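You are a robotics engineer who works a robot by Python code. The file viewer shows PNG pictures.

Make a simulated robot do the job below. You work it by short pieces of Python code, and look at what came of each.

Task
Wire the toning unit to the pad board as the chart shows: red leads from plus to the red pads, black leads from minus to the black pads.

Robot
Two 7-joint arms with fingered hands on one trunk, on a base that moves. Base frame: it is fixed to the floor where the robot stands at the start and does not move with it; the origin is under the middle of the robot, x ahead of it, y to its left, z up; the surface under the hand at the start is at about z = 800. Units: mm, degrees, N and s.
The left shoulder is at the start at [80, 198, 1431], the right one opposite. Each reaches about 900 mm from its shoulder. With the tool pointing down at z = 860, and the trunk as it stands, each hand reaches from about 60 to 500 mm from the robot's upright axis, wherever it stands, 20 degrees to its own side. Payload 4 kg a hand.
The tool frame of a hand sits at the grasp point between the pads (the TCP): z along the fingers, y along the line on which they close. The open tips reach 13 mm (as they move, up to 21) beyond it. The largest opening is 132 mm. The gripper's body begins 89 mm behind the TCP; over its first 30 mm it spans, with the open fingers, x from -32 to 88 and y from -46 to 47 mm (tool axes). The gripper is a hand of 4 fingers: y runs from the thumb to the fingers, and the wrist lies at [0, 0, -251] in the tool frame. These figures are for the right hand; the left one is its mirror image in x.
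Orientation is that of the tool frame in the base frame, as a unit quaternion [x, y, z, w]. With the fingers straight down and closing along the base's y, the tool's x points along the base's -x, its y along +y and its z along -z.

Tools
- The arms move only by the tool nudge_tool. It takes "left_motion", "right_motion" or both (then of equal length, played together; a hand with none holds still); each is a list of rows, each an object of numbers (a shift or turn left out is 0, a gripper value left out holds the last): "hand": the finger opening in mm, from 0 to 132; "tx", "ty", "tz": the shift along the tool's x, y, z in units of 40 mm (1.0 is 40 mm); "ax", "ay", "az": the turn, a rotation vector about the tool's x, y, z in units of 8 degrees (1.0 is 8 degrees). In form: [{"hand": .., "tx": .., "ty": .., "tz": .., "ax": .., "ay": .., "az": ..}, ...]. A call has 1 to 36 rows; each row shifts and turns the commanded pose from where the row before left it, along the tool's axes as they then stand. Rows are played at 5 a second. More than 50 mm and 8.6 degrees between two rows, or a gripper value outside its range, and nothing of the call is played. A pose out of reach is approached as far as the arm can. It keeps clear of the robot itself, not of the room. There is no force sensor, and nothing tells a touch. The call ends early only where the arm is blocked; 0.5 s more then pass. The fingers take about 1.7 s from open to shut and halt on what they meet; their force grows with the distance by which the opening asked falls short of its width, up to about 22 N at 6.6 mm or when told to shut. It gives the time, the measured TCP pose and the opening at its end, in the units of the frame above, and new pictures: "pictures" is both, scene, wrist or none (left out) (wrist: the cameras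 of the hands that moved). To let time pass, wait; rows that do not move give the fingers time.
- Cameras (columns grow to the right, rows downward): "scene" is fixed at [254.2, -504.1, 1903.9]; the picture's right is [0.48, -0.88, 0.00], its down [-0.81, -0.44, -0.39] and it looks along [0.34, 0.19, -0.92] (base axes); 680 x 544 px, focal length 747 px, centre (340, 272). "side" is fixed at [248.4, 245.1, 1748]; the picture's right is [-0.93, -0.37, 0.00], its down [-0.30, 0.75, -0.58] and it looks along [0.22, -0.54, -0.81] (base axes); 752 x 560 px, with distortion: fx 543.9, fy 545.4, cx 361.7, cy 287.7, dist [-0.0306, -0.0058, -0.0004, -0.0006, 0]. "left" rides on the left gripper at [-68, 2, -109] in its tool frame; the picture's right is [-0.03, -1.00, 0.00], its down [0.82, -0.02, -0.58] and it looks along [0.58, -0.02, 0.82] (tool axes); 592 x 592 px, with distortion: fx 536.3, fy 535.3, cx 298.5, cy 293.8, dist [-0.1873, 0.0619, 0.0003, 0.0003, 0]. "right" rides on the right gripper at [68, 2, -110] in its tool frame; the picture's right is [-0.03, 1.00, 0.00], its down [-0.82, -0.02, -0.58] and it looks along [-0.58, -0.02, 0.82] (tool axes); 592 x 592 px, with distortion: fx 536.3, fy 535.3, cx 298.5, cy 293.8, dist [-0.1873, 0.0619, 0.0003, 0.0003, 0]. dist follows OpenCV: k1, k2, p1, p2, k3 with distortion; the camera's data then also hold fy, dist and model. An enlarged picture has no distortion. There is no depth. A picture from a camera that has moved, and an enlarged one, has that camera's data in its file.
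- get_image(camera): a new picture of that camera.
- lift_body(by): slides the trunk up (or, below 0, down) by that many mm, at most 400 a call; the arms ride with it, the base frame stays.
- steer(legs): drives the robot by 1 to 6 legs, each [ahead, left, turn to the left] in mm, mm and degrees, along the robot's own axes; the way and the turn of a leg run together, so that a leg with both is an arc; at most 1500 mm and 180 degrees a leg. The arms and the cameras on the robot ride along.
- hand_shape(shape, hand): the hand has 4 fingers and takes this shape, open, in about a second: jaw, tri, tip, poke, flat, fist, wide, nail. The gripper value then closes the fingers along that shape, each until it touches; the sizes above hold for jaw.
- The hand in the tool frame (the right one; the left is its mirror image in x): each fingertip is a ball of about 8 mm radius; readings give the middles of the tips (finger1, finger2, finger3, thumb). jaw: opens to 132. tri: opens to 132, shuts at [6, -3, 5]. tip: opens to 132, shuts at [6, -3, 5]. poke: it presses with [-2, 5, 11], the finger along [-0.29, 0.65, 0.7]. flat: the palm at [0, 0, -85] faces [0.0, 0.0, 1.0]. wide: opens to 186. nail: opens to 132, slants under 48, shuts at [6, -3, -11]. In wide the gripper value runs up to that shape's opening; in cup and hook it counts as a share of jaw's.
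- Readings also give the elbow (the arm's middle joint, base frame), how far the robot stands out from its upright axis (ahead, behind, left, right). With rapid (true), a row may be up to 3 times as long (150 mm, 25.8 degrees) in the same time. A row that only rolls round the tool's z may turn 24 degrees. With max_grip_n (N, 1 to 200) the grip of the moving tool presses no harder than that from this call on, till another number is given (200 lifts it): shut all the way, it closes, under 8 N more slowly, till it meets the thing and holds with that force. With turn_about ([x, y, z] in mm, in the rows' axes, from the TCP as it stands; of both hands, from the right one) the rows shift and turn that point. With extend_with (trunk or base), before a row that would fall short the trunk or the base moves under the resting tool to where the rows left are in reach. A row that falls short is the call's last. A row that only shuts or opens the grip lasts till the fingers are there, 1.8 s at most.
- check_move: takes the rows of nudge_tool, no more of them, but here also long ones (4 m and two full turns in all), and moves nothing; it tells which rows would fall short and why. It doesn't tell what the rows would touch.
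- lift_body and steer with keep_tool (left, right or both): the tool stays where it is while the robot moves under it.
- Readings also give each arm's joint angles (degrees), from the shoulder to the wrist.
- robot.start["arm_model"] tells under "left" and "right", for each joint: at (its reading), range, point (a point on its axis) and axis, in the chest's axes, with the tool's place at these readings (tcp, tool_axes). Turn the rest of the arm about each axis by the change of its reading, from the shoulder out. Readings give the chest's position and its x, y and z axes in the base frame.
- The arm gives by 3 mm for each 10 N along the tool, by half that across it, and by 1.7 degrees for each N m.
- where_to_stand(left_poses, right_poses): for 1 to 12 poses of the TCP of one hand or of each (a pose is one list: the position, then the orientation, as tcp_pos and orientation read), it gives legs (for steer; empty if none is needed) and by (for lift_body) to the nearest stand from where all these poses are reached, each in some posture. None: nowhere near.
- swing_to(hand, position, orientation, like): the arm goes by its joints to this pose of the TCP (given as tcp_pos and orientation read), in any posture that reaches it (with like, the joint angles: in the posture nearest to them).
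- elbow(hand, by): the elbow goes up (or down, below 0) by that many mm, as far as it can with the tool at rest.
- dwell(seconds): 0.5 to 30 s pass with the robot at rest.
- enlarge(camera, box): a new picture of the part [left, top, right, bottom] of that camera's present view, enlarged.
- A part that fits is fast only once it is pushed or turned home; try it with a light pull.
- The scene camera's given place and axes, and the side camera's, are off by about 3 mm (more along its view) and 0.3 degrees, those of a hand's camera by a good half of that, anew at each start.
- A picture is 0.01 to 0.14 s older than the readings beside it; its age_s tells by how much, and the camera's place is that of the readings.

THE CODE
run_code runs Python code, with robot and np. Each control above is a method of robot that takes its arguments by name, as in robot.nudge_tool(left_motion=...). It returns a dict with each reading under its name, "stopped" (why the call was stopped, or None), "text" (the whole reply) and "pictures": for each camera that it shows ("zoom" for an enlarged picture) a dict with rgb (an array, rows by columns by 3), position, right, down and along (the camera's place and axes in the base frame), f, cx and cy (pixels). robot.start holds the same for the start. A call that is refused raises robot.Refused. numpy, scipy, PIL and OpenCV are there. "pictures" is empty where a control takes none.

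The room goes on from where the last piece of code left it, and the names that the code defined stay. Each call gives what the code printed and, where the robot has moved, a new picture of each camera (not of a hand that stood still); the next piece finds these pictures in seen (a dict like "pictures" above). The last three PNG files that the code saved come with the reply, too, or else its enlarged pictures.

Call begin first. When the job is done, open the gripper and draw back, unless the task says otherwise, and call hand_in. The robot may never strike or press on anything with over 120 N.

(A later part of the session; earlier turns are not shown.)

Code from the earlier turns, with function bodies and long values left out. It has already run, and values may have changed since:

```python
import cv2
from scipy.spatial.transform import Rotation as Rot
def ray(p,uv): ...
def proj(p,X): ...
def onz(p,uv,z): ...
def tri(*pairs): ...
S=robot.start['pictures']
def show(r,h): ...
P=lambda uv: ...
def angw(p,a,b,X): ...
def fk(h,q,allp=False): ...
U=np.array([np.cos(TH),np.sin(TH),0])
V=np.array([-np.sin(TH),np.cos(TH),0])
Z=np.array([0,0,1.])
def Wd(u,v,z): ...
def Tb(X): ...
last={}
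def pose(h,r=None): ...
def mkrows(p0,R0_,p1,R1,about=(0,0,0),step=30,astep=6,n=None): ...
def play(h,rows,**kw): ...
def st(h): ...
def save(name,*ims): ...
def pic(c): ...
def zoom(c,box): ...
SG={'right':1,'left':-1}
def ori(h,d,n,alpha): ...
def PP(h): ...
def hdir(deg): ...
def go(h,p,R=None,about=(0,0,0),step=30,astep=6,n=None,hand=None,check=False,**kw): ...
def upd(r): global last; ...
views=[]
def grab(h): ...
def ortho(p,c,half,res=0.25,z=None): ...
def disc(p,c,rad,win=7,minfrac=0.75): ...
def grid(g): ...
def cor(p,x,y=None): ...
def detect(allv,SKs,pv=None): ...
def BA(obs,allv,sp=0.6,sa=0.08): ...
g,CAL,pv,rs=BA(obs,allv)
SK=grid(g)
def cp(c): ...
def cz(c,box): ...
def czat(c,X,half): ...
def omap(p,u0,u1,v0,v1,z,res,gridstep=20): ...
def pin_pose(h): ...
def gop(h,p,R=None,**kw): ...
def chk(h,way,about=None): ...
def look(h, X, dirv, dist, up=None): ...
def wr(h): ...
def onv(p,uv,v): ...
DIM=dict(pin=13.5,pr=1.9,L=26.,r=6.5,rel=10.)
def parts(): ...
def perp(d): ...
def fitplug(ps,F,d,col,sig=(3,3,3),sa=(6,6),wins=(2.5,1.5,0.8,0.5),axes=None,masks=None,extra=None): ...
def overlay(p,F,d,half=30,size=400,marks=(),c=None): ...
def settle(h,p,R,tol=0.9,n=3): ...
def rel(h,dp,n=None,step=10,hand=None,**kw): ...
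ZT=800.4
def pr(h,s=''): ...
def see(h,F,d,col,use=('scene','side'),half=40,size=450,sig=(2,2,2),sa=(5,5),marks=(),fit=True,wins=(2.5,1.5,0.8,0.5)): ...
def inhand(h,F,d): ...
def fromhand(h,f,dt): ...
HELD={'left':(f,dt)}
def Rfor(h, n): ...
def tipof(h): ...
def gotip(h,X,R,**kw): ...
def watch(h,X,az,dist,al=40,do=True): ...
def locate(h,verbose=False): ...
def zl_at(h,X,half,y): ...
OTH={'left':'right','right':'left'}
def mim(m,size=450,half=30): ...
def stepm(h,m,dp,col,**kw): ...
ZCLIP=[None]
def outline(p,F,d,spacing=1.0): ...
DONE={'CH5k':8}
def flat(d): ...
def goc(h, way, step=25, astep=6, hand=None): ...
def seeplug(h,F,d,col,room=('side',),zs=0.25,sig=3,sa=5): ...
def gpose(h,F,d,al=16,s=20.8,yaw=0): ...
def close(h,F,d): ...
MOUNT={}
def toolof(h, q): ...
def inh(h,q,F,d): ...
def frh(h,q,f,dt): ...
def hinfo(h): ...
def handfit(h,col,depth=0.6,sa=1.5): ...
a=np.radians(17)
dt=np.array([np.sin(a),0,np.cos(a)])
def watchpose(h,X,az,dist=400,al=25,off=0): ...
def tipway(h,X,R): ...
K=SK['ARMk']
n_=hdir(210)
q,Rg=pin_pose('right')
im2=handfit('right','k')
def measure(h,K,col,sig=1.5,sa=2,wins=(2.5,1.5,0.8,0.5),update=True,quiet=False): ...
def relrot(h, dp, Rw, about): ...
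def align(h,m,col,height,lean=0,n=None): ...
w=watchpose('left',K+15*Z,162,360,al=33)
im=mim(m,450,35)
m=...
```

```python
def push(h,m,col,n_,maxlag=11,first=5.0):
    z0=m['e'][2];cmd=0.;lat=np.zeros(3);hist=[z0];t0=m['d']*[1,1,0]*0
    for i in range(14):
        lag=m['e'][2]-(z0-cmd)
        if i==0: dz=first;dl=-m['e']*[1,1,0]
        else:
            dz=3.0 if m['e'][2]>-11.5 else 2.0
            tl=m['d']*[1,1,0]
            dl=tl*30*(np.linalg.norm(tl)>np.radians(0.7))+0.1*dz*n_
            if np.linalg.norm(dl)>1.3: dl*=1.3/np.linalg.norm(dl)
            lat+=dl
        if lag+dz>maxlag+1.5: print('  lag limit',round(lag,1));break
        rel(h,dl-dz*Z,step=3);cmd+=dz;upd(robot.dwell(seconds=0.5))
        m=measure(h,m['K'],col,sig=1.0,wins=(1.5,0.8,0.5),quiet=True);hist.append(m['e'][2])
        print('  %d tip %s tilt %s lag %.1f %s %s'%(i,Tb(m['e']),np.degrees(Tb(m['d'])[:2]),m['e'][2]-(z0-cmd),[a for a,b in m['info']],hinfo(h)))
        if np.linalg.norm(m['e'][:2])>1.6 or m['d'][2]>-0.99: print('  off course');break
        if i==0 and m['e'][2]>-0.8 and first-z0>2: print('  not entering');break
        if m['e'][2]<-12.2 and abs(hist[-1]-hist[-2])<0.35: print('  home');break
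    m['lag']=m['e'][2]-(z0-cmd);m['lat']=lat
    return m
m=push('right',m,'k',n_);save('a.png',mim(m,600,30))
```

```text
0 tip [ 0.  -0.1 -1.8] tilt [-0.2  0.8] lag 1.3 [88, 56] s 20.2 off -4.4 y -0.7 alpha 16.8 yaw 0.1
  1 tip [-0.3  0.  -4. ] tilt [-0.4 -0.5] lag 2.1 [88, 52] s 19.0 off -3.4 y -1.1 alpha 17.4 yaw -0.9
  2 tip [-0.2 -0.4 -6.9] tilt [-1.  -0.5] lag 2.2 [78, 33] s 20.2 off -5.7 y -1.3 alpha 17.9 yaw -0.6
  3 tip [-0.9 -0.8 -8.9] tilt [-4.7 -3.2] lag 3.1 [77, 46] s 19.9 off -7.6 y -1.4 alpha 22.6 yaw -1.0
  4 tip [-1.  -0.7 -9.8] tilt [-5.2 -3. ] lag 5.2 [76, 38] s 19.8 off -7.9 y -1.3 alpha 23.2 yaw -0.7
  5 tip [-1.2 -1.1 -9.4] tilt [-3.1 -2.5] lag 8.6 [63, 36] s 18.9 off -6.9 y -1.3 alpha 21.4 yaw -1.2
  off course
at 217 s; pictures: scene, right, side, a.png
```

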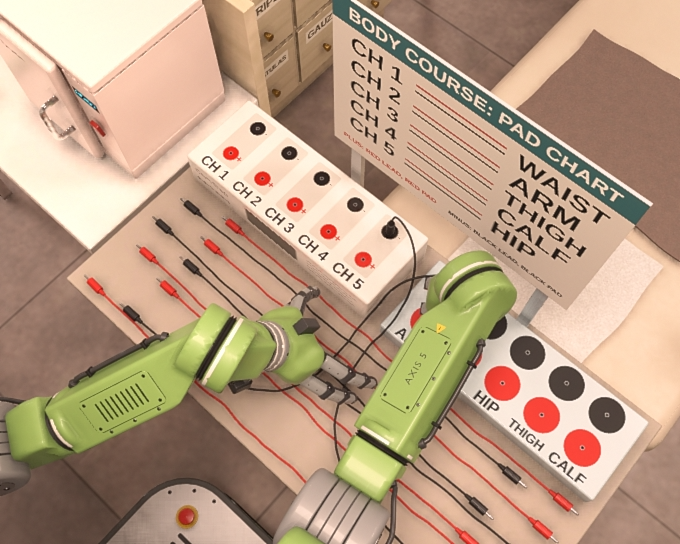

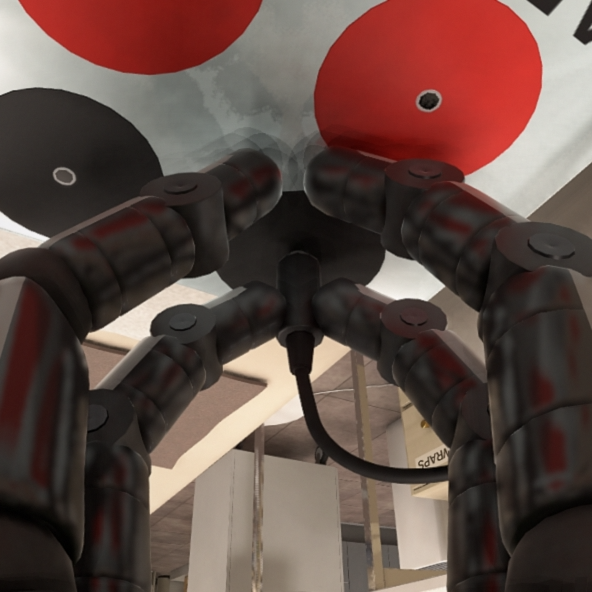

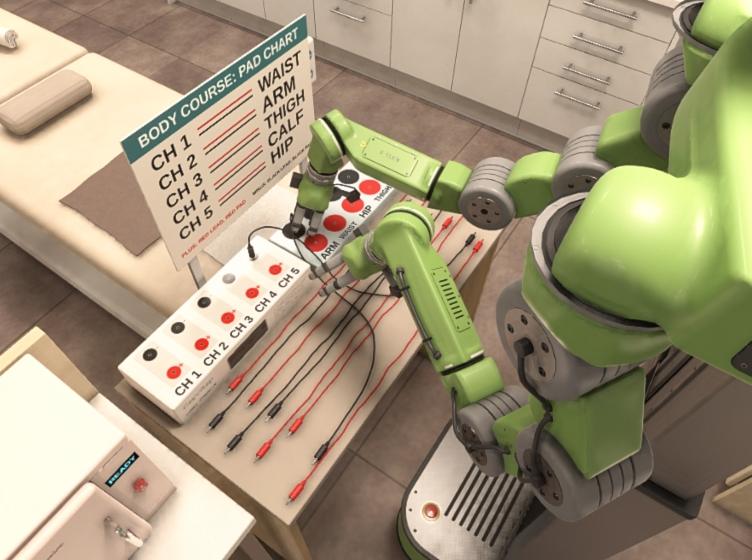

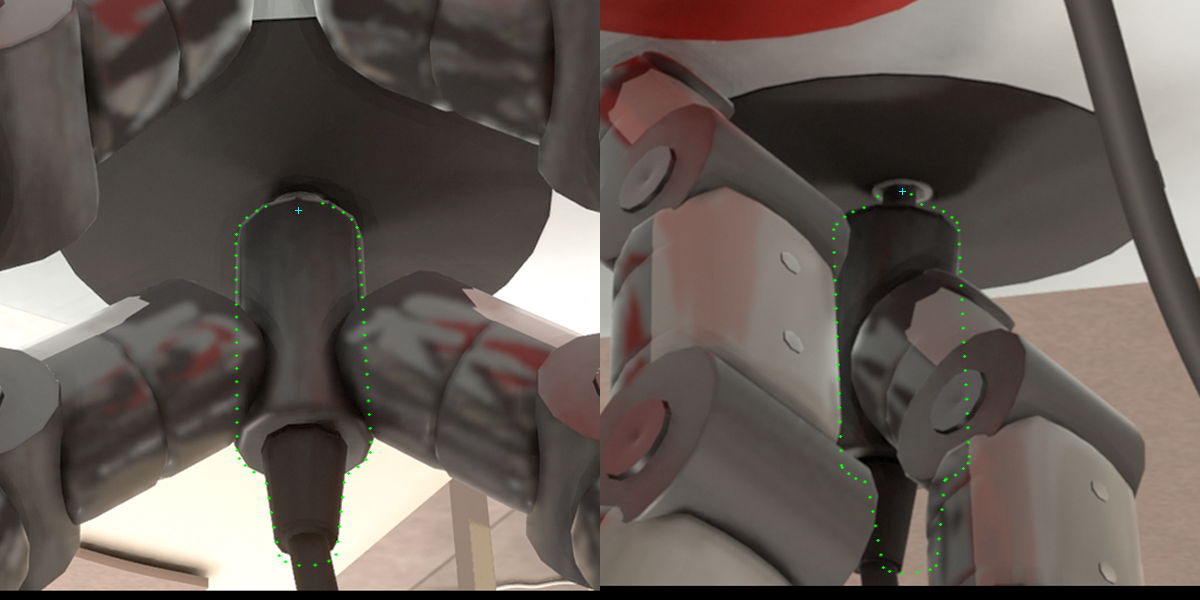

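```python
FPOLY=np.array([[11,5],[27,-13],[40,-40],[33,-88]],float);FR=[9,11.5,12.5,12]
def fmask(h,q,cam,F,grow=0.):
    # pixels of camera 'cam' covered by fingers of hand h that are nearer than F
    p,R=toolof(h,q);M=np.zeros(cam['rgb'].shape[:2],np.uint8);dF=np.linalg.norm(F-cam['position'])
    for x in (-18,18):
        for sy in (-1,1):
            for k in range(3):
                for t in np.linspace(0,1,8):
                    yz=FPOLY[k]*(1-t)+FPOLY[k+1]*t;r=FR[k]*(1-t)+FR[k+1]*t+grow
                    X=p+R@np.array([x,sy*yz[0],yz[1]]);dist=np.linalg.norm(X-cam['position'])
                    if dist<dF+12:
                        c=proj(cam,X);cv2.circle(M,(int(c[0]),int(c[1])),int(r*cam['f']/dist),1,-1)
    return M
def measure(h,K,col,sig=1.5,sa=2,wins=(2.5,1.5,0.8,0.5),update=True,quiet=False,inside=False,guess=None):
    o=OTH[h];ZCLIP[0]=K[2]
    yl,ul=locate(h);yr,ur=locate(o)
    F,d=guess or fromhand(h,*HELD[h]);pw=zl_at(h,F-6*d,115,yl)
    if guess is None: F,d=frh(h,pw,*HELD[h])
    po=zl_at(o,F-6*d,50,yr);extra=None
    if inside:
        if guess is None: F=K+Z*(F[2]-K[2]);d=-Z
        def extra(F1,d1):
            X=F1+d1*((K[2]-3-F1[2])/d1[2]);return (X-K)[:2]/0.08
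    mo=fmask(h,pw,po,F-15*d) if guess is None else None
    F2,d2,info=fitplug([pw,po],F,d,col,sig=(sig,)*3,sa=(sa,sa),wins=wins,masks=[None,mo],extra=extra)
    if update and not inside: HELD[h]=inh(h,pw,F2,d2)
    e=F2+d2*DIM['pin']-K;Fh,dh=frh(h,pw,*HELD[h]);eh=Fh+dh*DIM['pin']-K
    if not quiet: print('  tip',Tb(e),'tilt',np.degrees(Tb(d2)[:2]),info,'discs',len(ul),len(ur),'| byhand',Tb(eh),hinfo(h))
    return dict(F=F2,d=d2,e=e,eh=eh,info=info,pw=pw,po=po,K=K,nd=(len(ul),len(ur)),mo=mo)
def mkheld(h,s,off,y,al,yaw=0):
    a=np.radians(al);sg=SG[h];dt=np.array([sg*np.sin(a),np.radians(yaw),np.cos(a)]);dt/=np.linalg.norm(dt);nt=np.array([sg*np.cos(a),0,-np.sin(a)])
    f=s*dt+off*nt;f[1]=y;return (f,dt)
HELD['right']=mkheld('right',20.0,-4.2,-1.1,16.5,-0.3)
lat=m['lat'];lag=m['lag'];print(Tb(lat),lag)
m=measure('right',K,'k',inside=True,sig=1,sa=1.5);im=mim(m,450,30)
rel('right',-lat+1.8*n_,n=2);upd(robot.dwell(seconds=0.5));lat=1.8*n_
m=measure('right',K,'k',inside=True,sig=1,sa=1.5)
po=dict(m['po']);po['rgb']=(po['rgb']*np.where(m['mo'][...,None]>0,[1,1,0.5],[1,1,1])).astype(np.uint8)
save('a.png',np.vstack([im,np.hstack([overlay(m['pw'],m['F'],m['d'],30,450,c=K+12*Z),overlay(po,m['F'],m['d'],30,450,c=K+12*Z)])]))
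```

```text
[-3.6 -1.7  0. ] 8.597930522209026
  tip [ 0.1 -0.  -8.9] tilt [1.8 0.8] [(76, 102), (15, 106)] discs 1 6 | byhand [ -1.3  -0.7 -10.1] s 20.0 off -4.2 y -1.1 alpha 16.5 yaw -0.3
  tip [ 0.1  0.  -9.5] tilt [1.7 0.9] [(73, 102), (18, 104)] discs 1 7 | byhand [ -0.5  -0.  -11.4] s 20.0 off -4.2 y -1.1 alpha 16.5 yaw -0.3
at 218 s; pictures: scene, side, a.png
```

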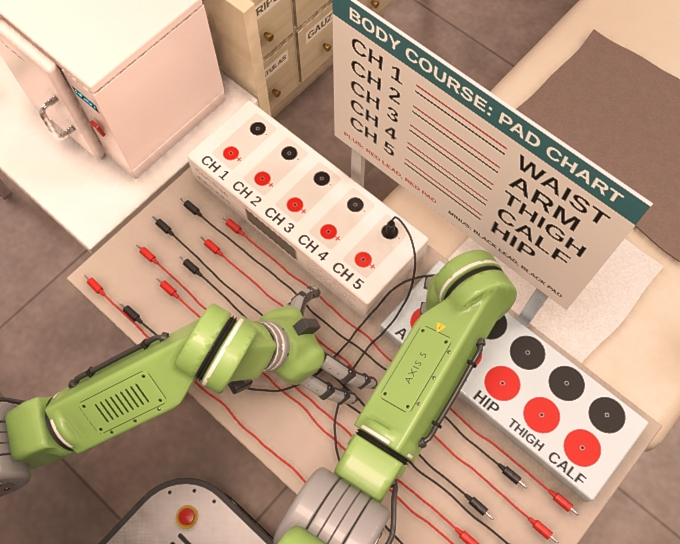

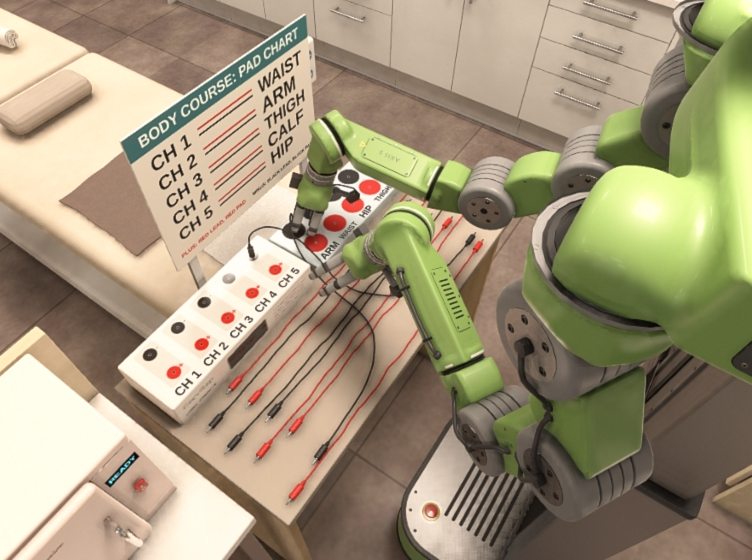

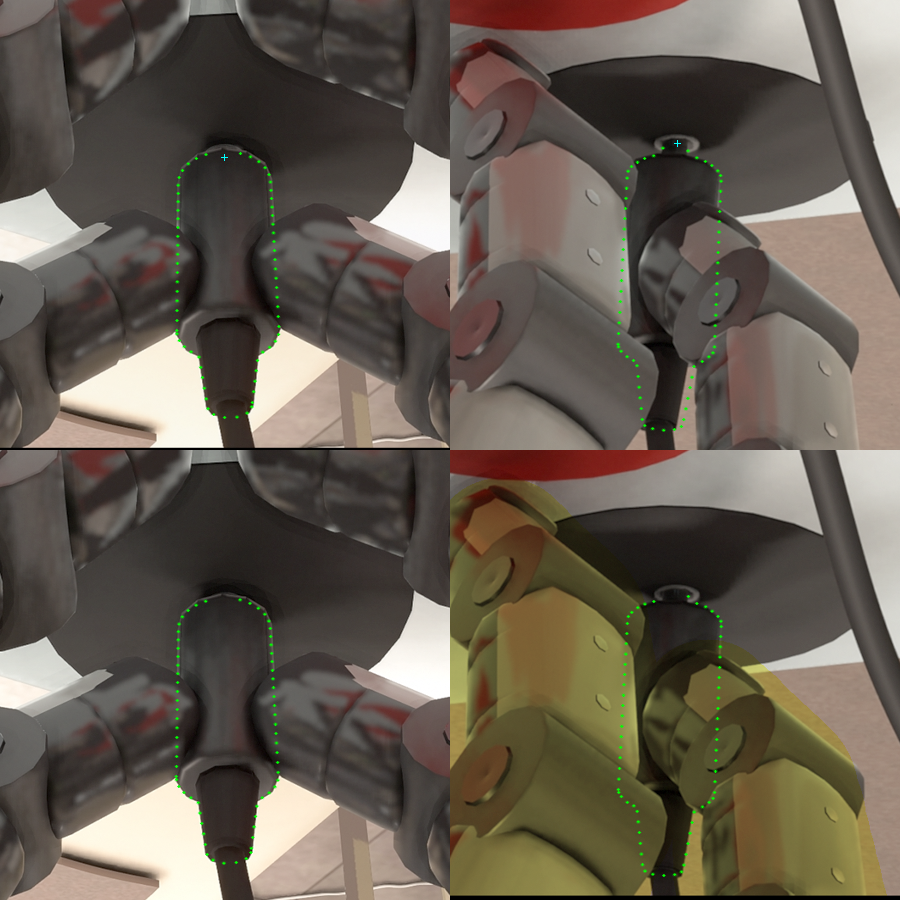

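```python
def truepinch(h):
    y,u=locate(h);q=cor(pic(h),CAL[h],y);p,R=toolof(h,q);return p+R@PP(h)
rel('right',7*Z-lat,n=2);play('right',[{'hand':21},{}]);upd(robot.dwell(seconds=0.5))
m=measure('right',K,'k',inside=True,guess=(m['F'],-Z));im=mim(m,450,30)
q=truepinch('right');print(Tb(q-K))
rel('right',m['F']*Z+K*[1,1,0]+32.5*Z-q,step=5);upd(robot.dwell(seconds=0.5));print(Tb(truepinch('right')-K))
play('right',[{'hand':12}]);play('right',[{'hand':0},{},{}])
m=measure('right',K,'k',inside=True,guess=(m['F'],-Z));print(Tb(truepinch('right')-K),last['right_fingertips'])
save('a.png',np.vstack([im,mim(m,450,35)]))
```

```text
tip [-0.2 -0.1 -9.2] tilt [-2. -0.] [(88, 102), (21, 106)] discs 2 6 | byhand [ 0.2 -0.3 -9.6] s 20.0 off -4.2 y -1.1 alpha 16.5 yaw -0.3
[-3.8 -1.8 23.7]
[ 0.7  0.4 36.3]
  tip [ 0.1  0.  -9.5] tilt [0.7 1. ] [(66, 99), (60, 105)] discs 2 8 | byhand [4.9 1.7 3.2] s 20.0 off -4.2 y -1.1 alpha 16.5 yaw -0.3
[ 0.8  0.3 36.5] [[18.1, 6.7, 6.0], [-17.6, 8.0, 5.0], [-18.5, -6.7, 5.4], [17.3, -3.2, 5.0]]
at 229 s; pictures: scene, right, side, a.png
```

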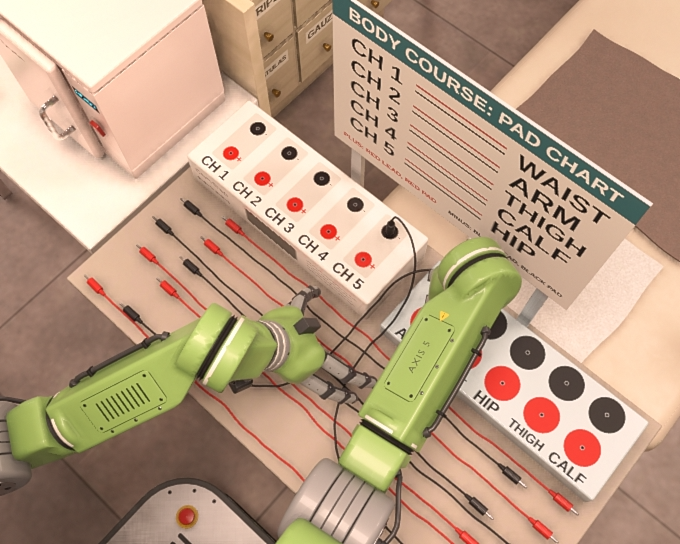

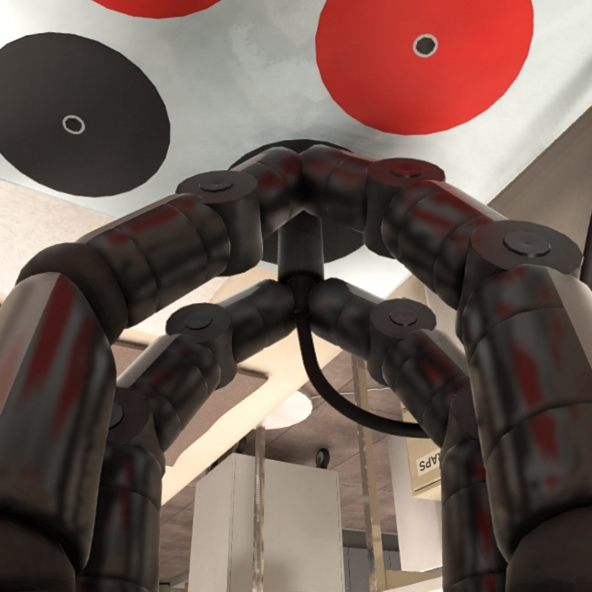

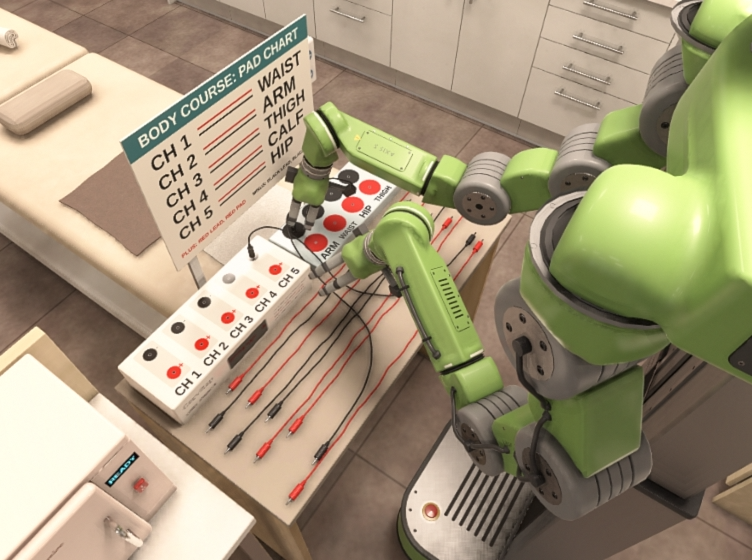

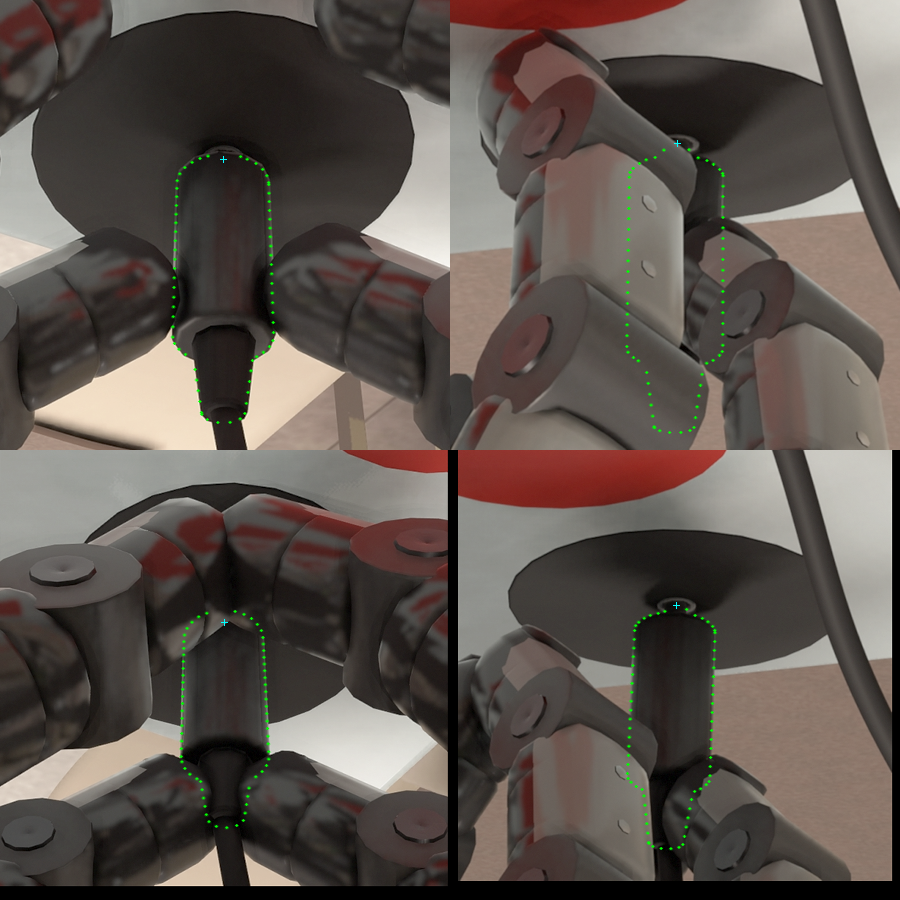

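```python
q0=truepinch('right');cmd=0;F0=m['F'].copy()
rel('right',(K-q0)*[1,1,0],n=1)
for i in range(6):
    rel('right',-2.5*Z+0.4*n_,n=1);cmd+=2.5;upd(robot.dwell(seconds=0.5));q=truepinch('right')
    Fg=m['F'].copy();Fg[2]=max(K[2]+0.7,min(m['F'][2],F0[2]+q[2]-q0[2]+1))
    m=measure('right',K,'k',inside=True,guess=(Fg,-Z),quiet=True)
    print(cmd,'pinch',Tb(q-K),'lag',round(q[2]-q0[2]+cmd,1),'depth',round(m['e'][2],1),np.degrees(Tb(m['d'])[:2]),m['info'],last['right_fingertips'][1:3])
    if m['e'][2]<-12.3 or q[2]-q0[2]+cmd>10:break
save('a.png',mim(m,600,30))
```

```text
2.5 pinch [-0.5  0.1 36.7] lag 2.7 depth -9.4 [2.9 1.4] [(67, 99), (60, 104)] [[-17.8, 7.9, 6.1], [-17.1, -7.2, 6.1]]
5.0 pinch [-0.7 -0.2 36.4] lag 4.9 depth -9.6 [2.6 1.8] [(61, 100), (61, 104)] [[-17.8, 7.9, 6.1], [-17.1, -7.2, 6.1]]
7.5 pinch [-0.9 -0.1 36.1] lag 7.1 depth -9.6 [3.1 1.6] [(64, 99), (61, 104)] [[-17.8, 7.9, 6.1], [-17.1, -7.2, 6.1]]
10.0 pinch [-0.6  0.  34. ] lag 7.5 depth -11.4 [2.9 1.5] [(59, 99), (52, 102)] [[-17.8, 7.9, 6.1], [-17.1, -7.2, 6.1]]
12.5 pinch [-0.8 -0.  33.5] lag 9.5 depth -13.3 [3.  1.4] [(60, 99), (57, 102)] [[-17.8, 7.9, 6.1], [-17.1, -7.2, 6.1]]
at 255 s; pictures: scene, right, side, a.png
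```

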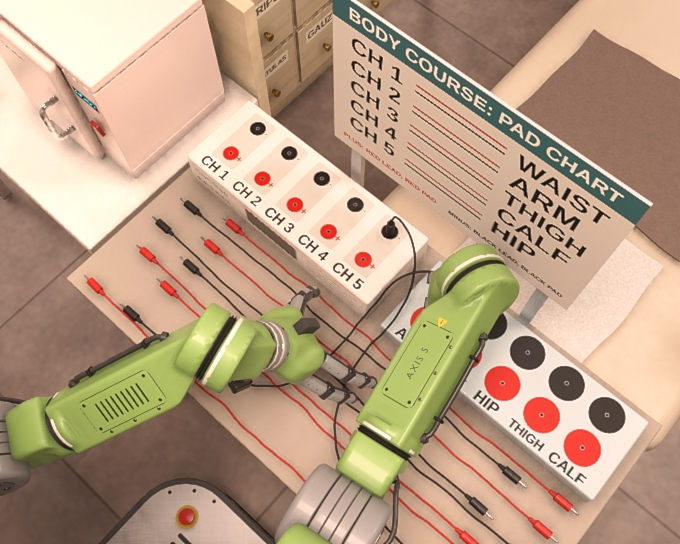

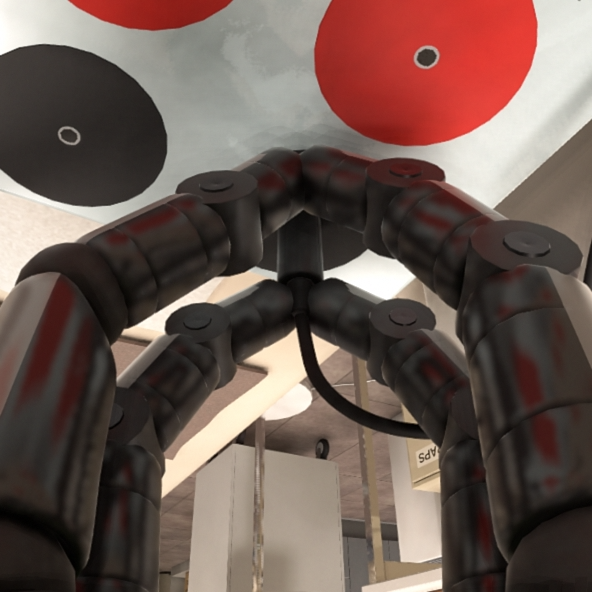

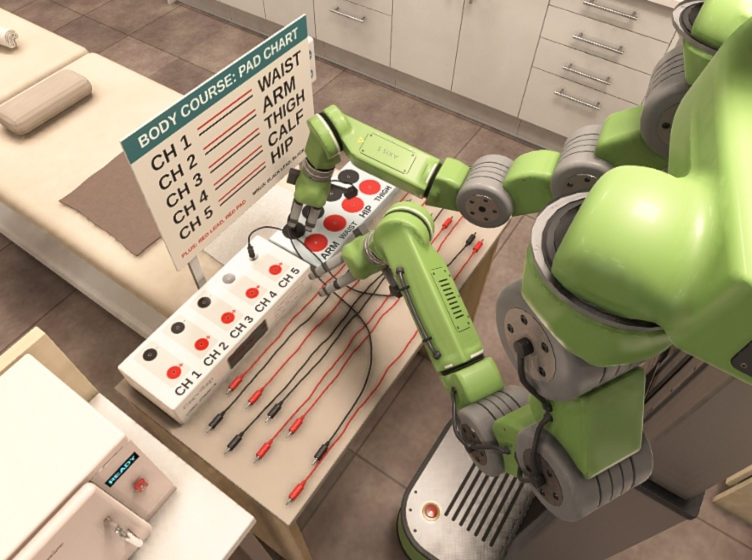

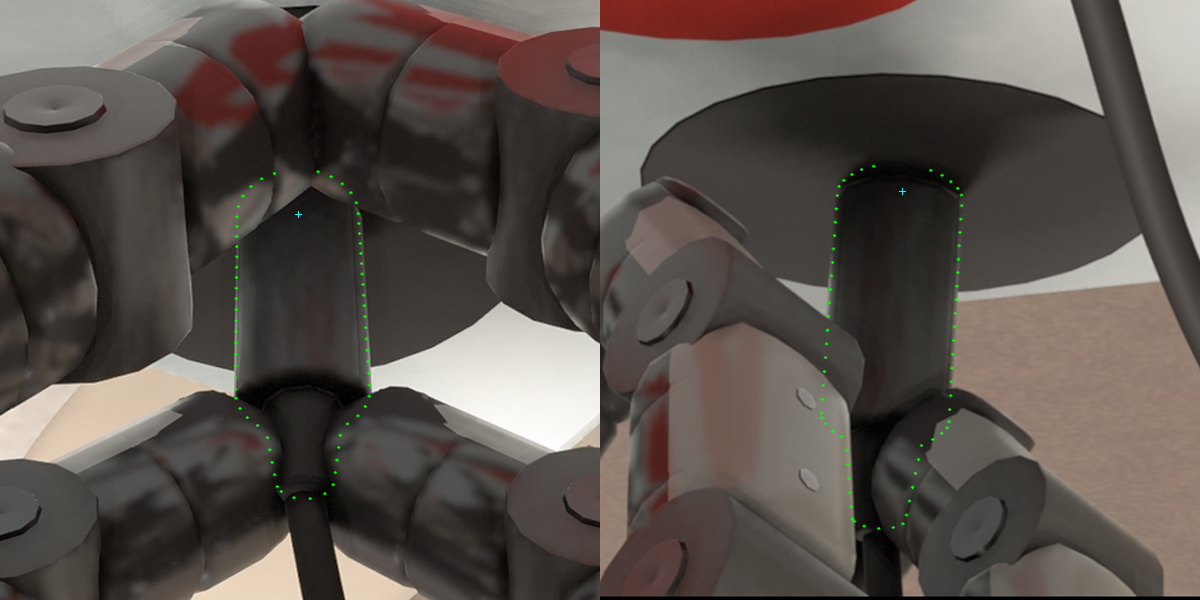

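```python
for i in range(2):
    rel('right',-1.2*n_,n=1);upd(robot.dwell(seconds=0.5));q=truepinch('right');m=measure('right',K,'k',inside=True,guess=(K+0.7*Z,-Z),quiet=True)
    print('pinch',Tb(q-K),'depth',round(m['e'][2],1),np.degrees(Tb(m['d'])[:2]))
rel('right',8.8*Z,n=2);play('right',[{'hand':28},{}]);print(Tb(truepinch('right')-K))
rel('right',25*n_+5*Z,step=8);upd(robot.dwell(seconds=0.5))
m=measure('right',K,'k',inside=True,guess=(K+0.7*Z,-Z),wins=(1.5,0.8,0.5));save('a.png',mim(m,600,30))
```

```text
pinch [ 0.   0.1 31.7] depth -13.6 [1.7 1.4]
pinch [ 0.9  0.7 31.5] depth -13.7 [0.5 0.4]
[-0.2  1.1 32. ]
  tip [  0.1  -0.  -13.5] tilt [0.6 0.4] [(91, 100), (63, 103)] discs 2 7 | byhand [-18.5 -10.3   4.1] s 20.0 off -4.2 y -1.1 alpha 16.5 yaw -0.3
at 270 s; pictures: scene, right, side, a.png
```

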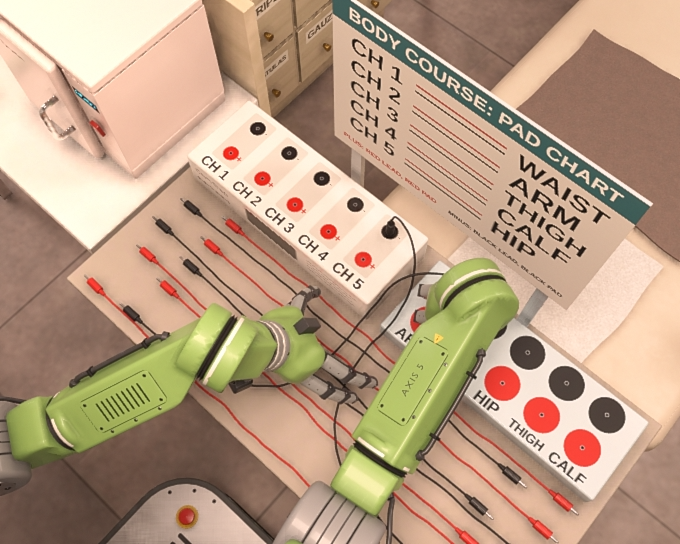

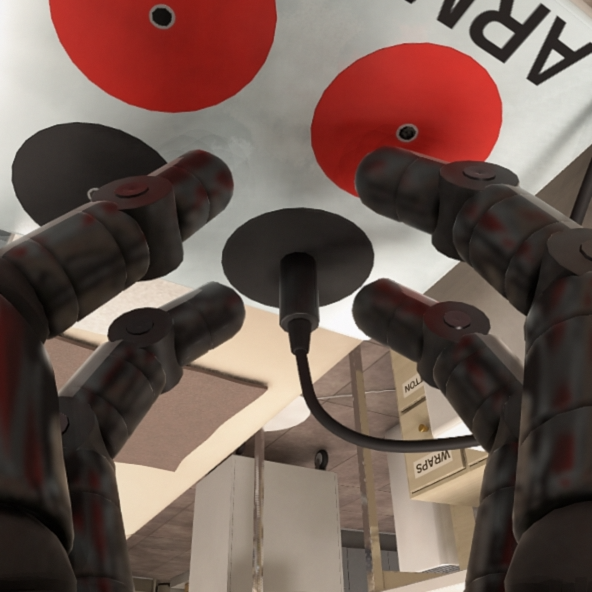

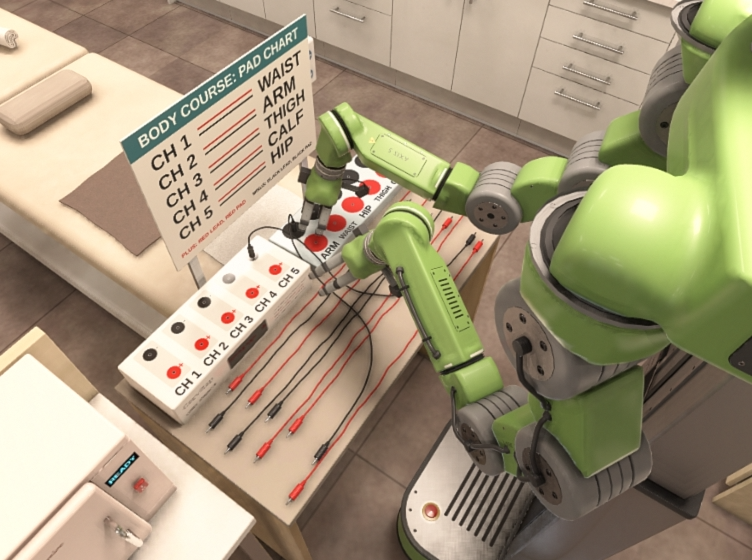

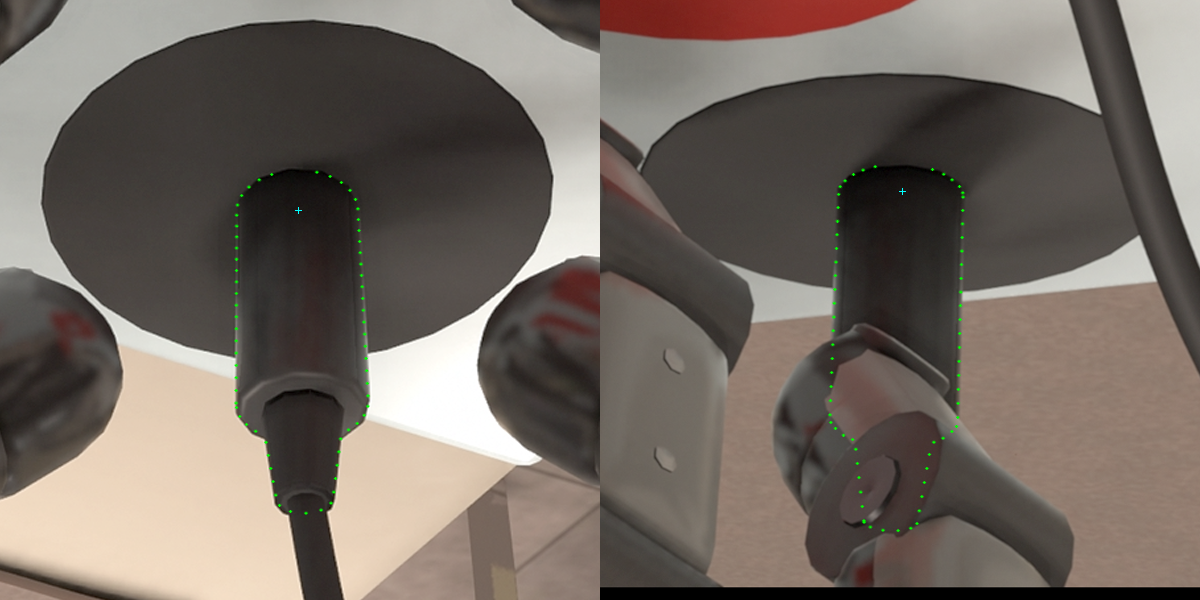

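```python
DONE['ARMk']=9
def wait(s=0.5): upd(robot.dwell(seconds=s))
def relplug(h,F,d,col,zs=0.25,sig=3,sa=5,zp=806.5):
    ZCLIP[0]=None;F=np.array(F);F[2]=zp
    pw=czat(h,F-8*d,125)
    F2,d2,info=fitplug([pw],F,flat(d),col,sig=(sig,sig,zs),sa=(0.7,sa),wins=(4,2.5,1.5,0.8,0.5))
    p,R=toolof(h,pw);q=p+R@PP(h);dd=flat(d2);side=np.cross(Z,dd)
    print('  plug',Tb(F2),'az %.1f'%np.degrees(np.arctan2(d2@V,d2@U)),'s %.1f lat %.1f h %.1f'%((F2-q)@dd,(F2-q)@side,q[2]-ZT),info)
    return dict(F=F2,d=dd,q=q,R=R,info=info[0],im=overlay(pw,F2,d2,45,400))
def descend(h,r,col,al=19,s=21,yaw=0,zp=806.5,zg=807.0,dlat=0):
    for hgt in (10,0):
        G=r['F']-s*r['d']+dlat*np.cross(Z,r['d']);G[2]=zg+hgt;Rg=ori(h,Rot.from_rotvec(Z*np.radians(yaw)).apply(r['d']),Z,al)
        dp=G-r['q'];dp[2]=G[2]-(r['q'][2]+pin_pose(h)[0][2])/2
        if hgt: relrot(h,dp,Rg@r['R'].T,PP(h))
        else: rel(h,dp*[1,1,0]-2*Z,n=1);rel(h,(dp[2]+2)*Z,step=3)
        wait();r=relplug(h,r['F'],r['d'],col,sig=2,sa=2,zp=zp)
        if r['info'][0]<70: raise RuntimeError('poor fit')
    return r
def grip(h,r,col,al=19,lift=25):
    play(h,[{'hand':15}]);play(h,[{'hand':5},{},{}])
    rel(h,lift*Z,step=6)
    HELD[h]=mkheld(h,(r['F']-r['q'])@r['d']-0.5,-3.8,-0.5,al+0.5)
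    return handfit(h,col)
def servo(h,m,q0,dz,gain=1.3,lim=1.5):
    q=truepinch(h);dl=(q0-q)*[1,1,0]*gain
    if np.linalg.norm(dl)<0.35*gain: dl*=0
    if np.linalg.norm(dl)>lim: dl*=lim/np.linalg.norm(dl)
    return q,dl
def stage1(h,m,col,n_):
    K=m['K'];z0=m['e'][2];q0=truepinch(h)-m['e']*[1,1,0];cmd=0;lat=np.zeros(3);dl=-m['e']*[1,1,0]
    for i,dz in enumerate((z0+3,3,3,2.5)):
        rel(h,dl-dz*Z,step=3);cmd+=dz;wait()
        if i: lat+=dl
        q,dl=servo(h,m,q0,dz);depth=z0+q[2]-q0[2];lag=q[2]-q0[2]+cmd
        print('  s1 depth %.1f lag %.1f'%(depth,lag),Tb(q-q0)[:2])
        if i==1 and depth>-2.2:
            rel(h,cmd*Z-lat,step=4);raise RuntimeError('pin did not enter')
        if depth<-7.6 or lag>5.5: break
    m=measure(h,K,col,inside=True,sig=1,sa=1.5,wins=(1.5,0.8,0.5))
    rel(h,max(lag-0.7,0)*Z-lat*0.7,n=1);m['byhand']=depth
    if m['e'][2]>-5 or depth>-5: raise RuntimeError('not deep enough')
    return m
def stage2(h,m,col,n_,maxlag=10.5):
    K=m['K'];play(h,[{'hand':21},{}]);wait()
    gap=m['F'][2]-K[2];T=K+(gap+32.5)*Z
    rel(h,T-truepinch(h),step=5);wait();e=T-truepinch(h)
    if np.linalg.norm(e)>0.7: rel(h,e,n=1)
    play(h,[{'hand':12}]);play(h,[{'hand':0},{},{}])
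    q0=truepinch(h);qc=K*[1,1,0]+q0*Z;cmd=0;lat=np.zeros(3);q,dl=servo(h,m,qc,0);zs=[q0[2]]
    for i in range(9):
        dz=(4,2.5)[i] if i<2 else 2.0
        lag=q[2]-q0[2]+cmd;dz=max(0,min(dz,maxlag+0.5-lag))
        rel(h,dl-dz*Z,n=1);cmd+=dz;lat+=dl;wait()
        q,dl=servo(h,m,qc,dz);lag=q[2]-q0[2]+cmd;zs.append(q[2])
        print('  s2 pinch %.1f lag %.1f'%(q[2]-K[2],lag),Tb(q-qc)[:2])
        if np.linalg.norm((q-qc)[:2])>4: print('  slipped sideways');break
        if lag>maxlag-1 and abs(zs[-1]-zs[-2])<0.4 and np.linalg.norm((q-qc)[:2])<0.9: break
    rel(h,(lag-0.7)*Z-lat,n=2);play(h,[{'hand':28},{}])
    rel(h,25*n_+5*Z,step=8);wait()
    return measure(h,K,col,inside=True,guess=(K+0.5*Z,-Z),wins=(1.5,0.8,0.5))
rel('right',40*n_+60*Z,step=20)
goc('left',[(Wd(600,-20,960),ori('left',-Z,hdir(150),25))])
F=Wd(545.5,-610,806.5);d=-V;G,Rg=gpose('right',F,d,al=19)
goc('right',[(Wd(620,-480,940),ori('right',-Z,hdir(240),19)),(G+90*Z,Rg),(G+30*Z,Rg)],hand=21);wait();st('right');wr('right')
r=relplug('right',F,d,'k');save('a.png',r['im'])
```

```text
right t 280.7 uvz [ 547.2 -589.7  858.4] z [0.003, -0.946, -0.325] x [0.0, -0.325, 0.946] w 20.2 q [-11.0, -7.9, 34.9, 51.5, 70.7, 118.9, -25.6] elb [ 259.6 -407.7 1038.8]
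right J3 [ 151.9 -427.9 1171.1] J4 [ 258.3 -407.2 1037.7] wrist [ 544.6 -351.   941.6] ax5 [0.96, 0.19, -0.2] ax6 [0.38, -0.22, -0.9]
  plug [ 546.3 -608.3  806.4] az -90.1 s 19.4 lat -1.3 h 39.1 [(133, 139)]
at 281 s; pictures: scene, right, left, side, a.png
```

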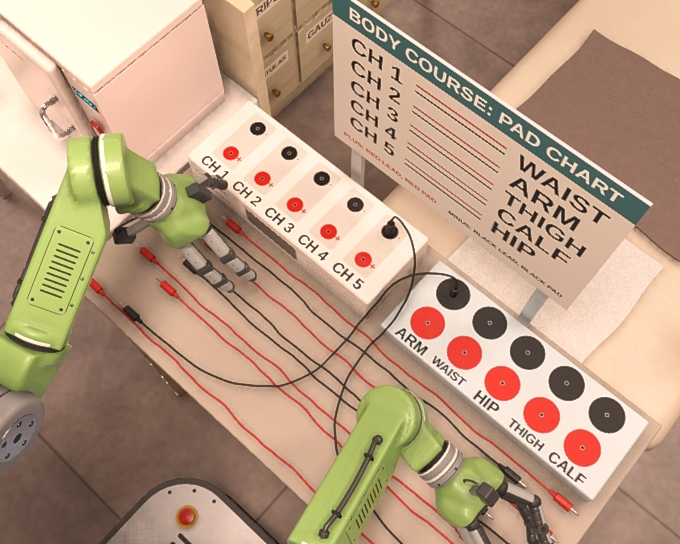

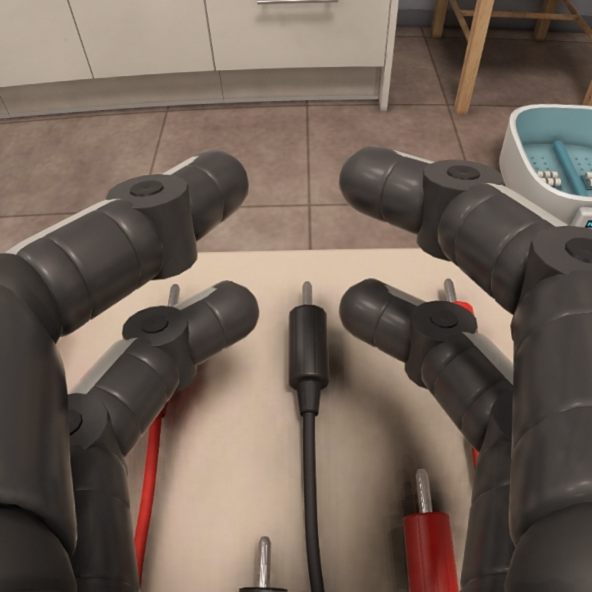

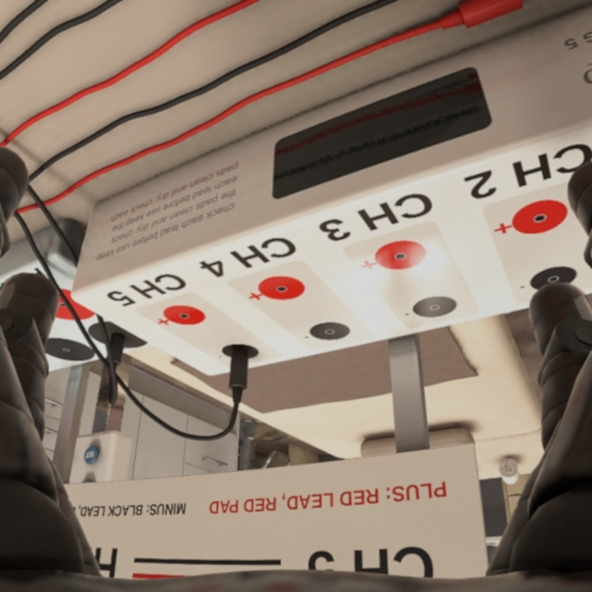

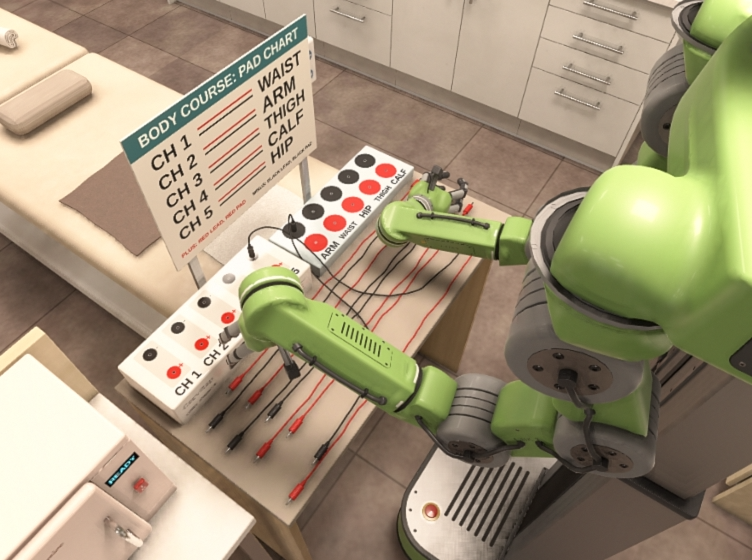

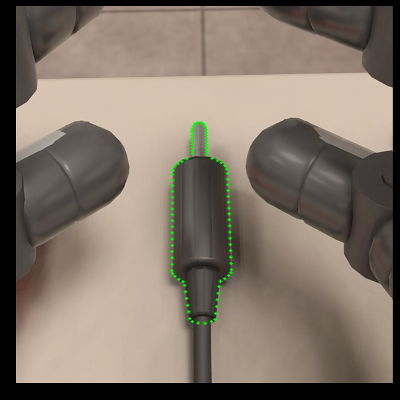

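```python
def carry(h,K,n_,mids,waz,wdist=390,wal=28,col='k',hover=11):
    o=OTH[h];q,Rg=pin_pose(h)
    way=[(q+45*Z-25*flat(Rg@HELD[h][1]),Rg)]+mids+[tipway(h,K+55*Z+45*n_,Rfor(h,n_))]
    goc(h,way,step=20,astep=5)
    w=watchpose(o,K+15*Z,waz,wdist,al=wal);goc(o,[w],hand=132)
    handfit(h,col)
    goc(h,[tipway(h,K+25*Z+8*n_,Rfor(h,n_)),tipway(h,K+hover*Z,Rfor(h,n_))],step=10);wait()
    return measure(h,K,col,sig=2,wins=(3.5,2.5,1.5,0.8,0.5))
r=descend('right',r,'k');im=grip('right',r,'k')
K=SK['WAISTk'];n_=hdir(210)
m=carry('right',K,n_,[(Wd(630,-470,915),Rfor('right',hdir(250)))],145)
save('a.png',r['im'],im,mim(m,400,30))
```

```text
plug [ 545.1 -607.8  806.3] az -90.1 s 20.2 lat -0.4 h 14.0 [(121, 135)]
  plug [ 545.2 -606.5  806. ] az -90.2 s 20.2 lat -0.4 h 6.5 [(118, 134)]
  held s 20.1 off -2.7 y -0.3 alpha 20.3 yaw 0.7 [(109, 135)]
  held s 19.8 off -2.7 y -0.5 alpha 21.1 yaw 0.3 [(112, 136)]
  tip [2.2 2.4 9. ] tilt [0.7 0.5] [(107, 135), (70, 144)] discs 2 10 | byhand [2.2 2.4 9. ] s 20.5 off -3.4 y -0.5 alpha 20.1 yaw 0.5
at 300 s; pictures: scene, right, left, side, a.png
```

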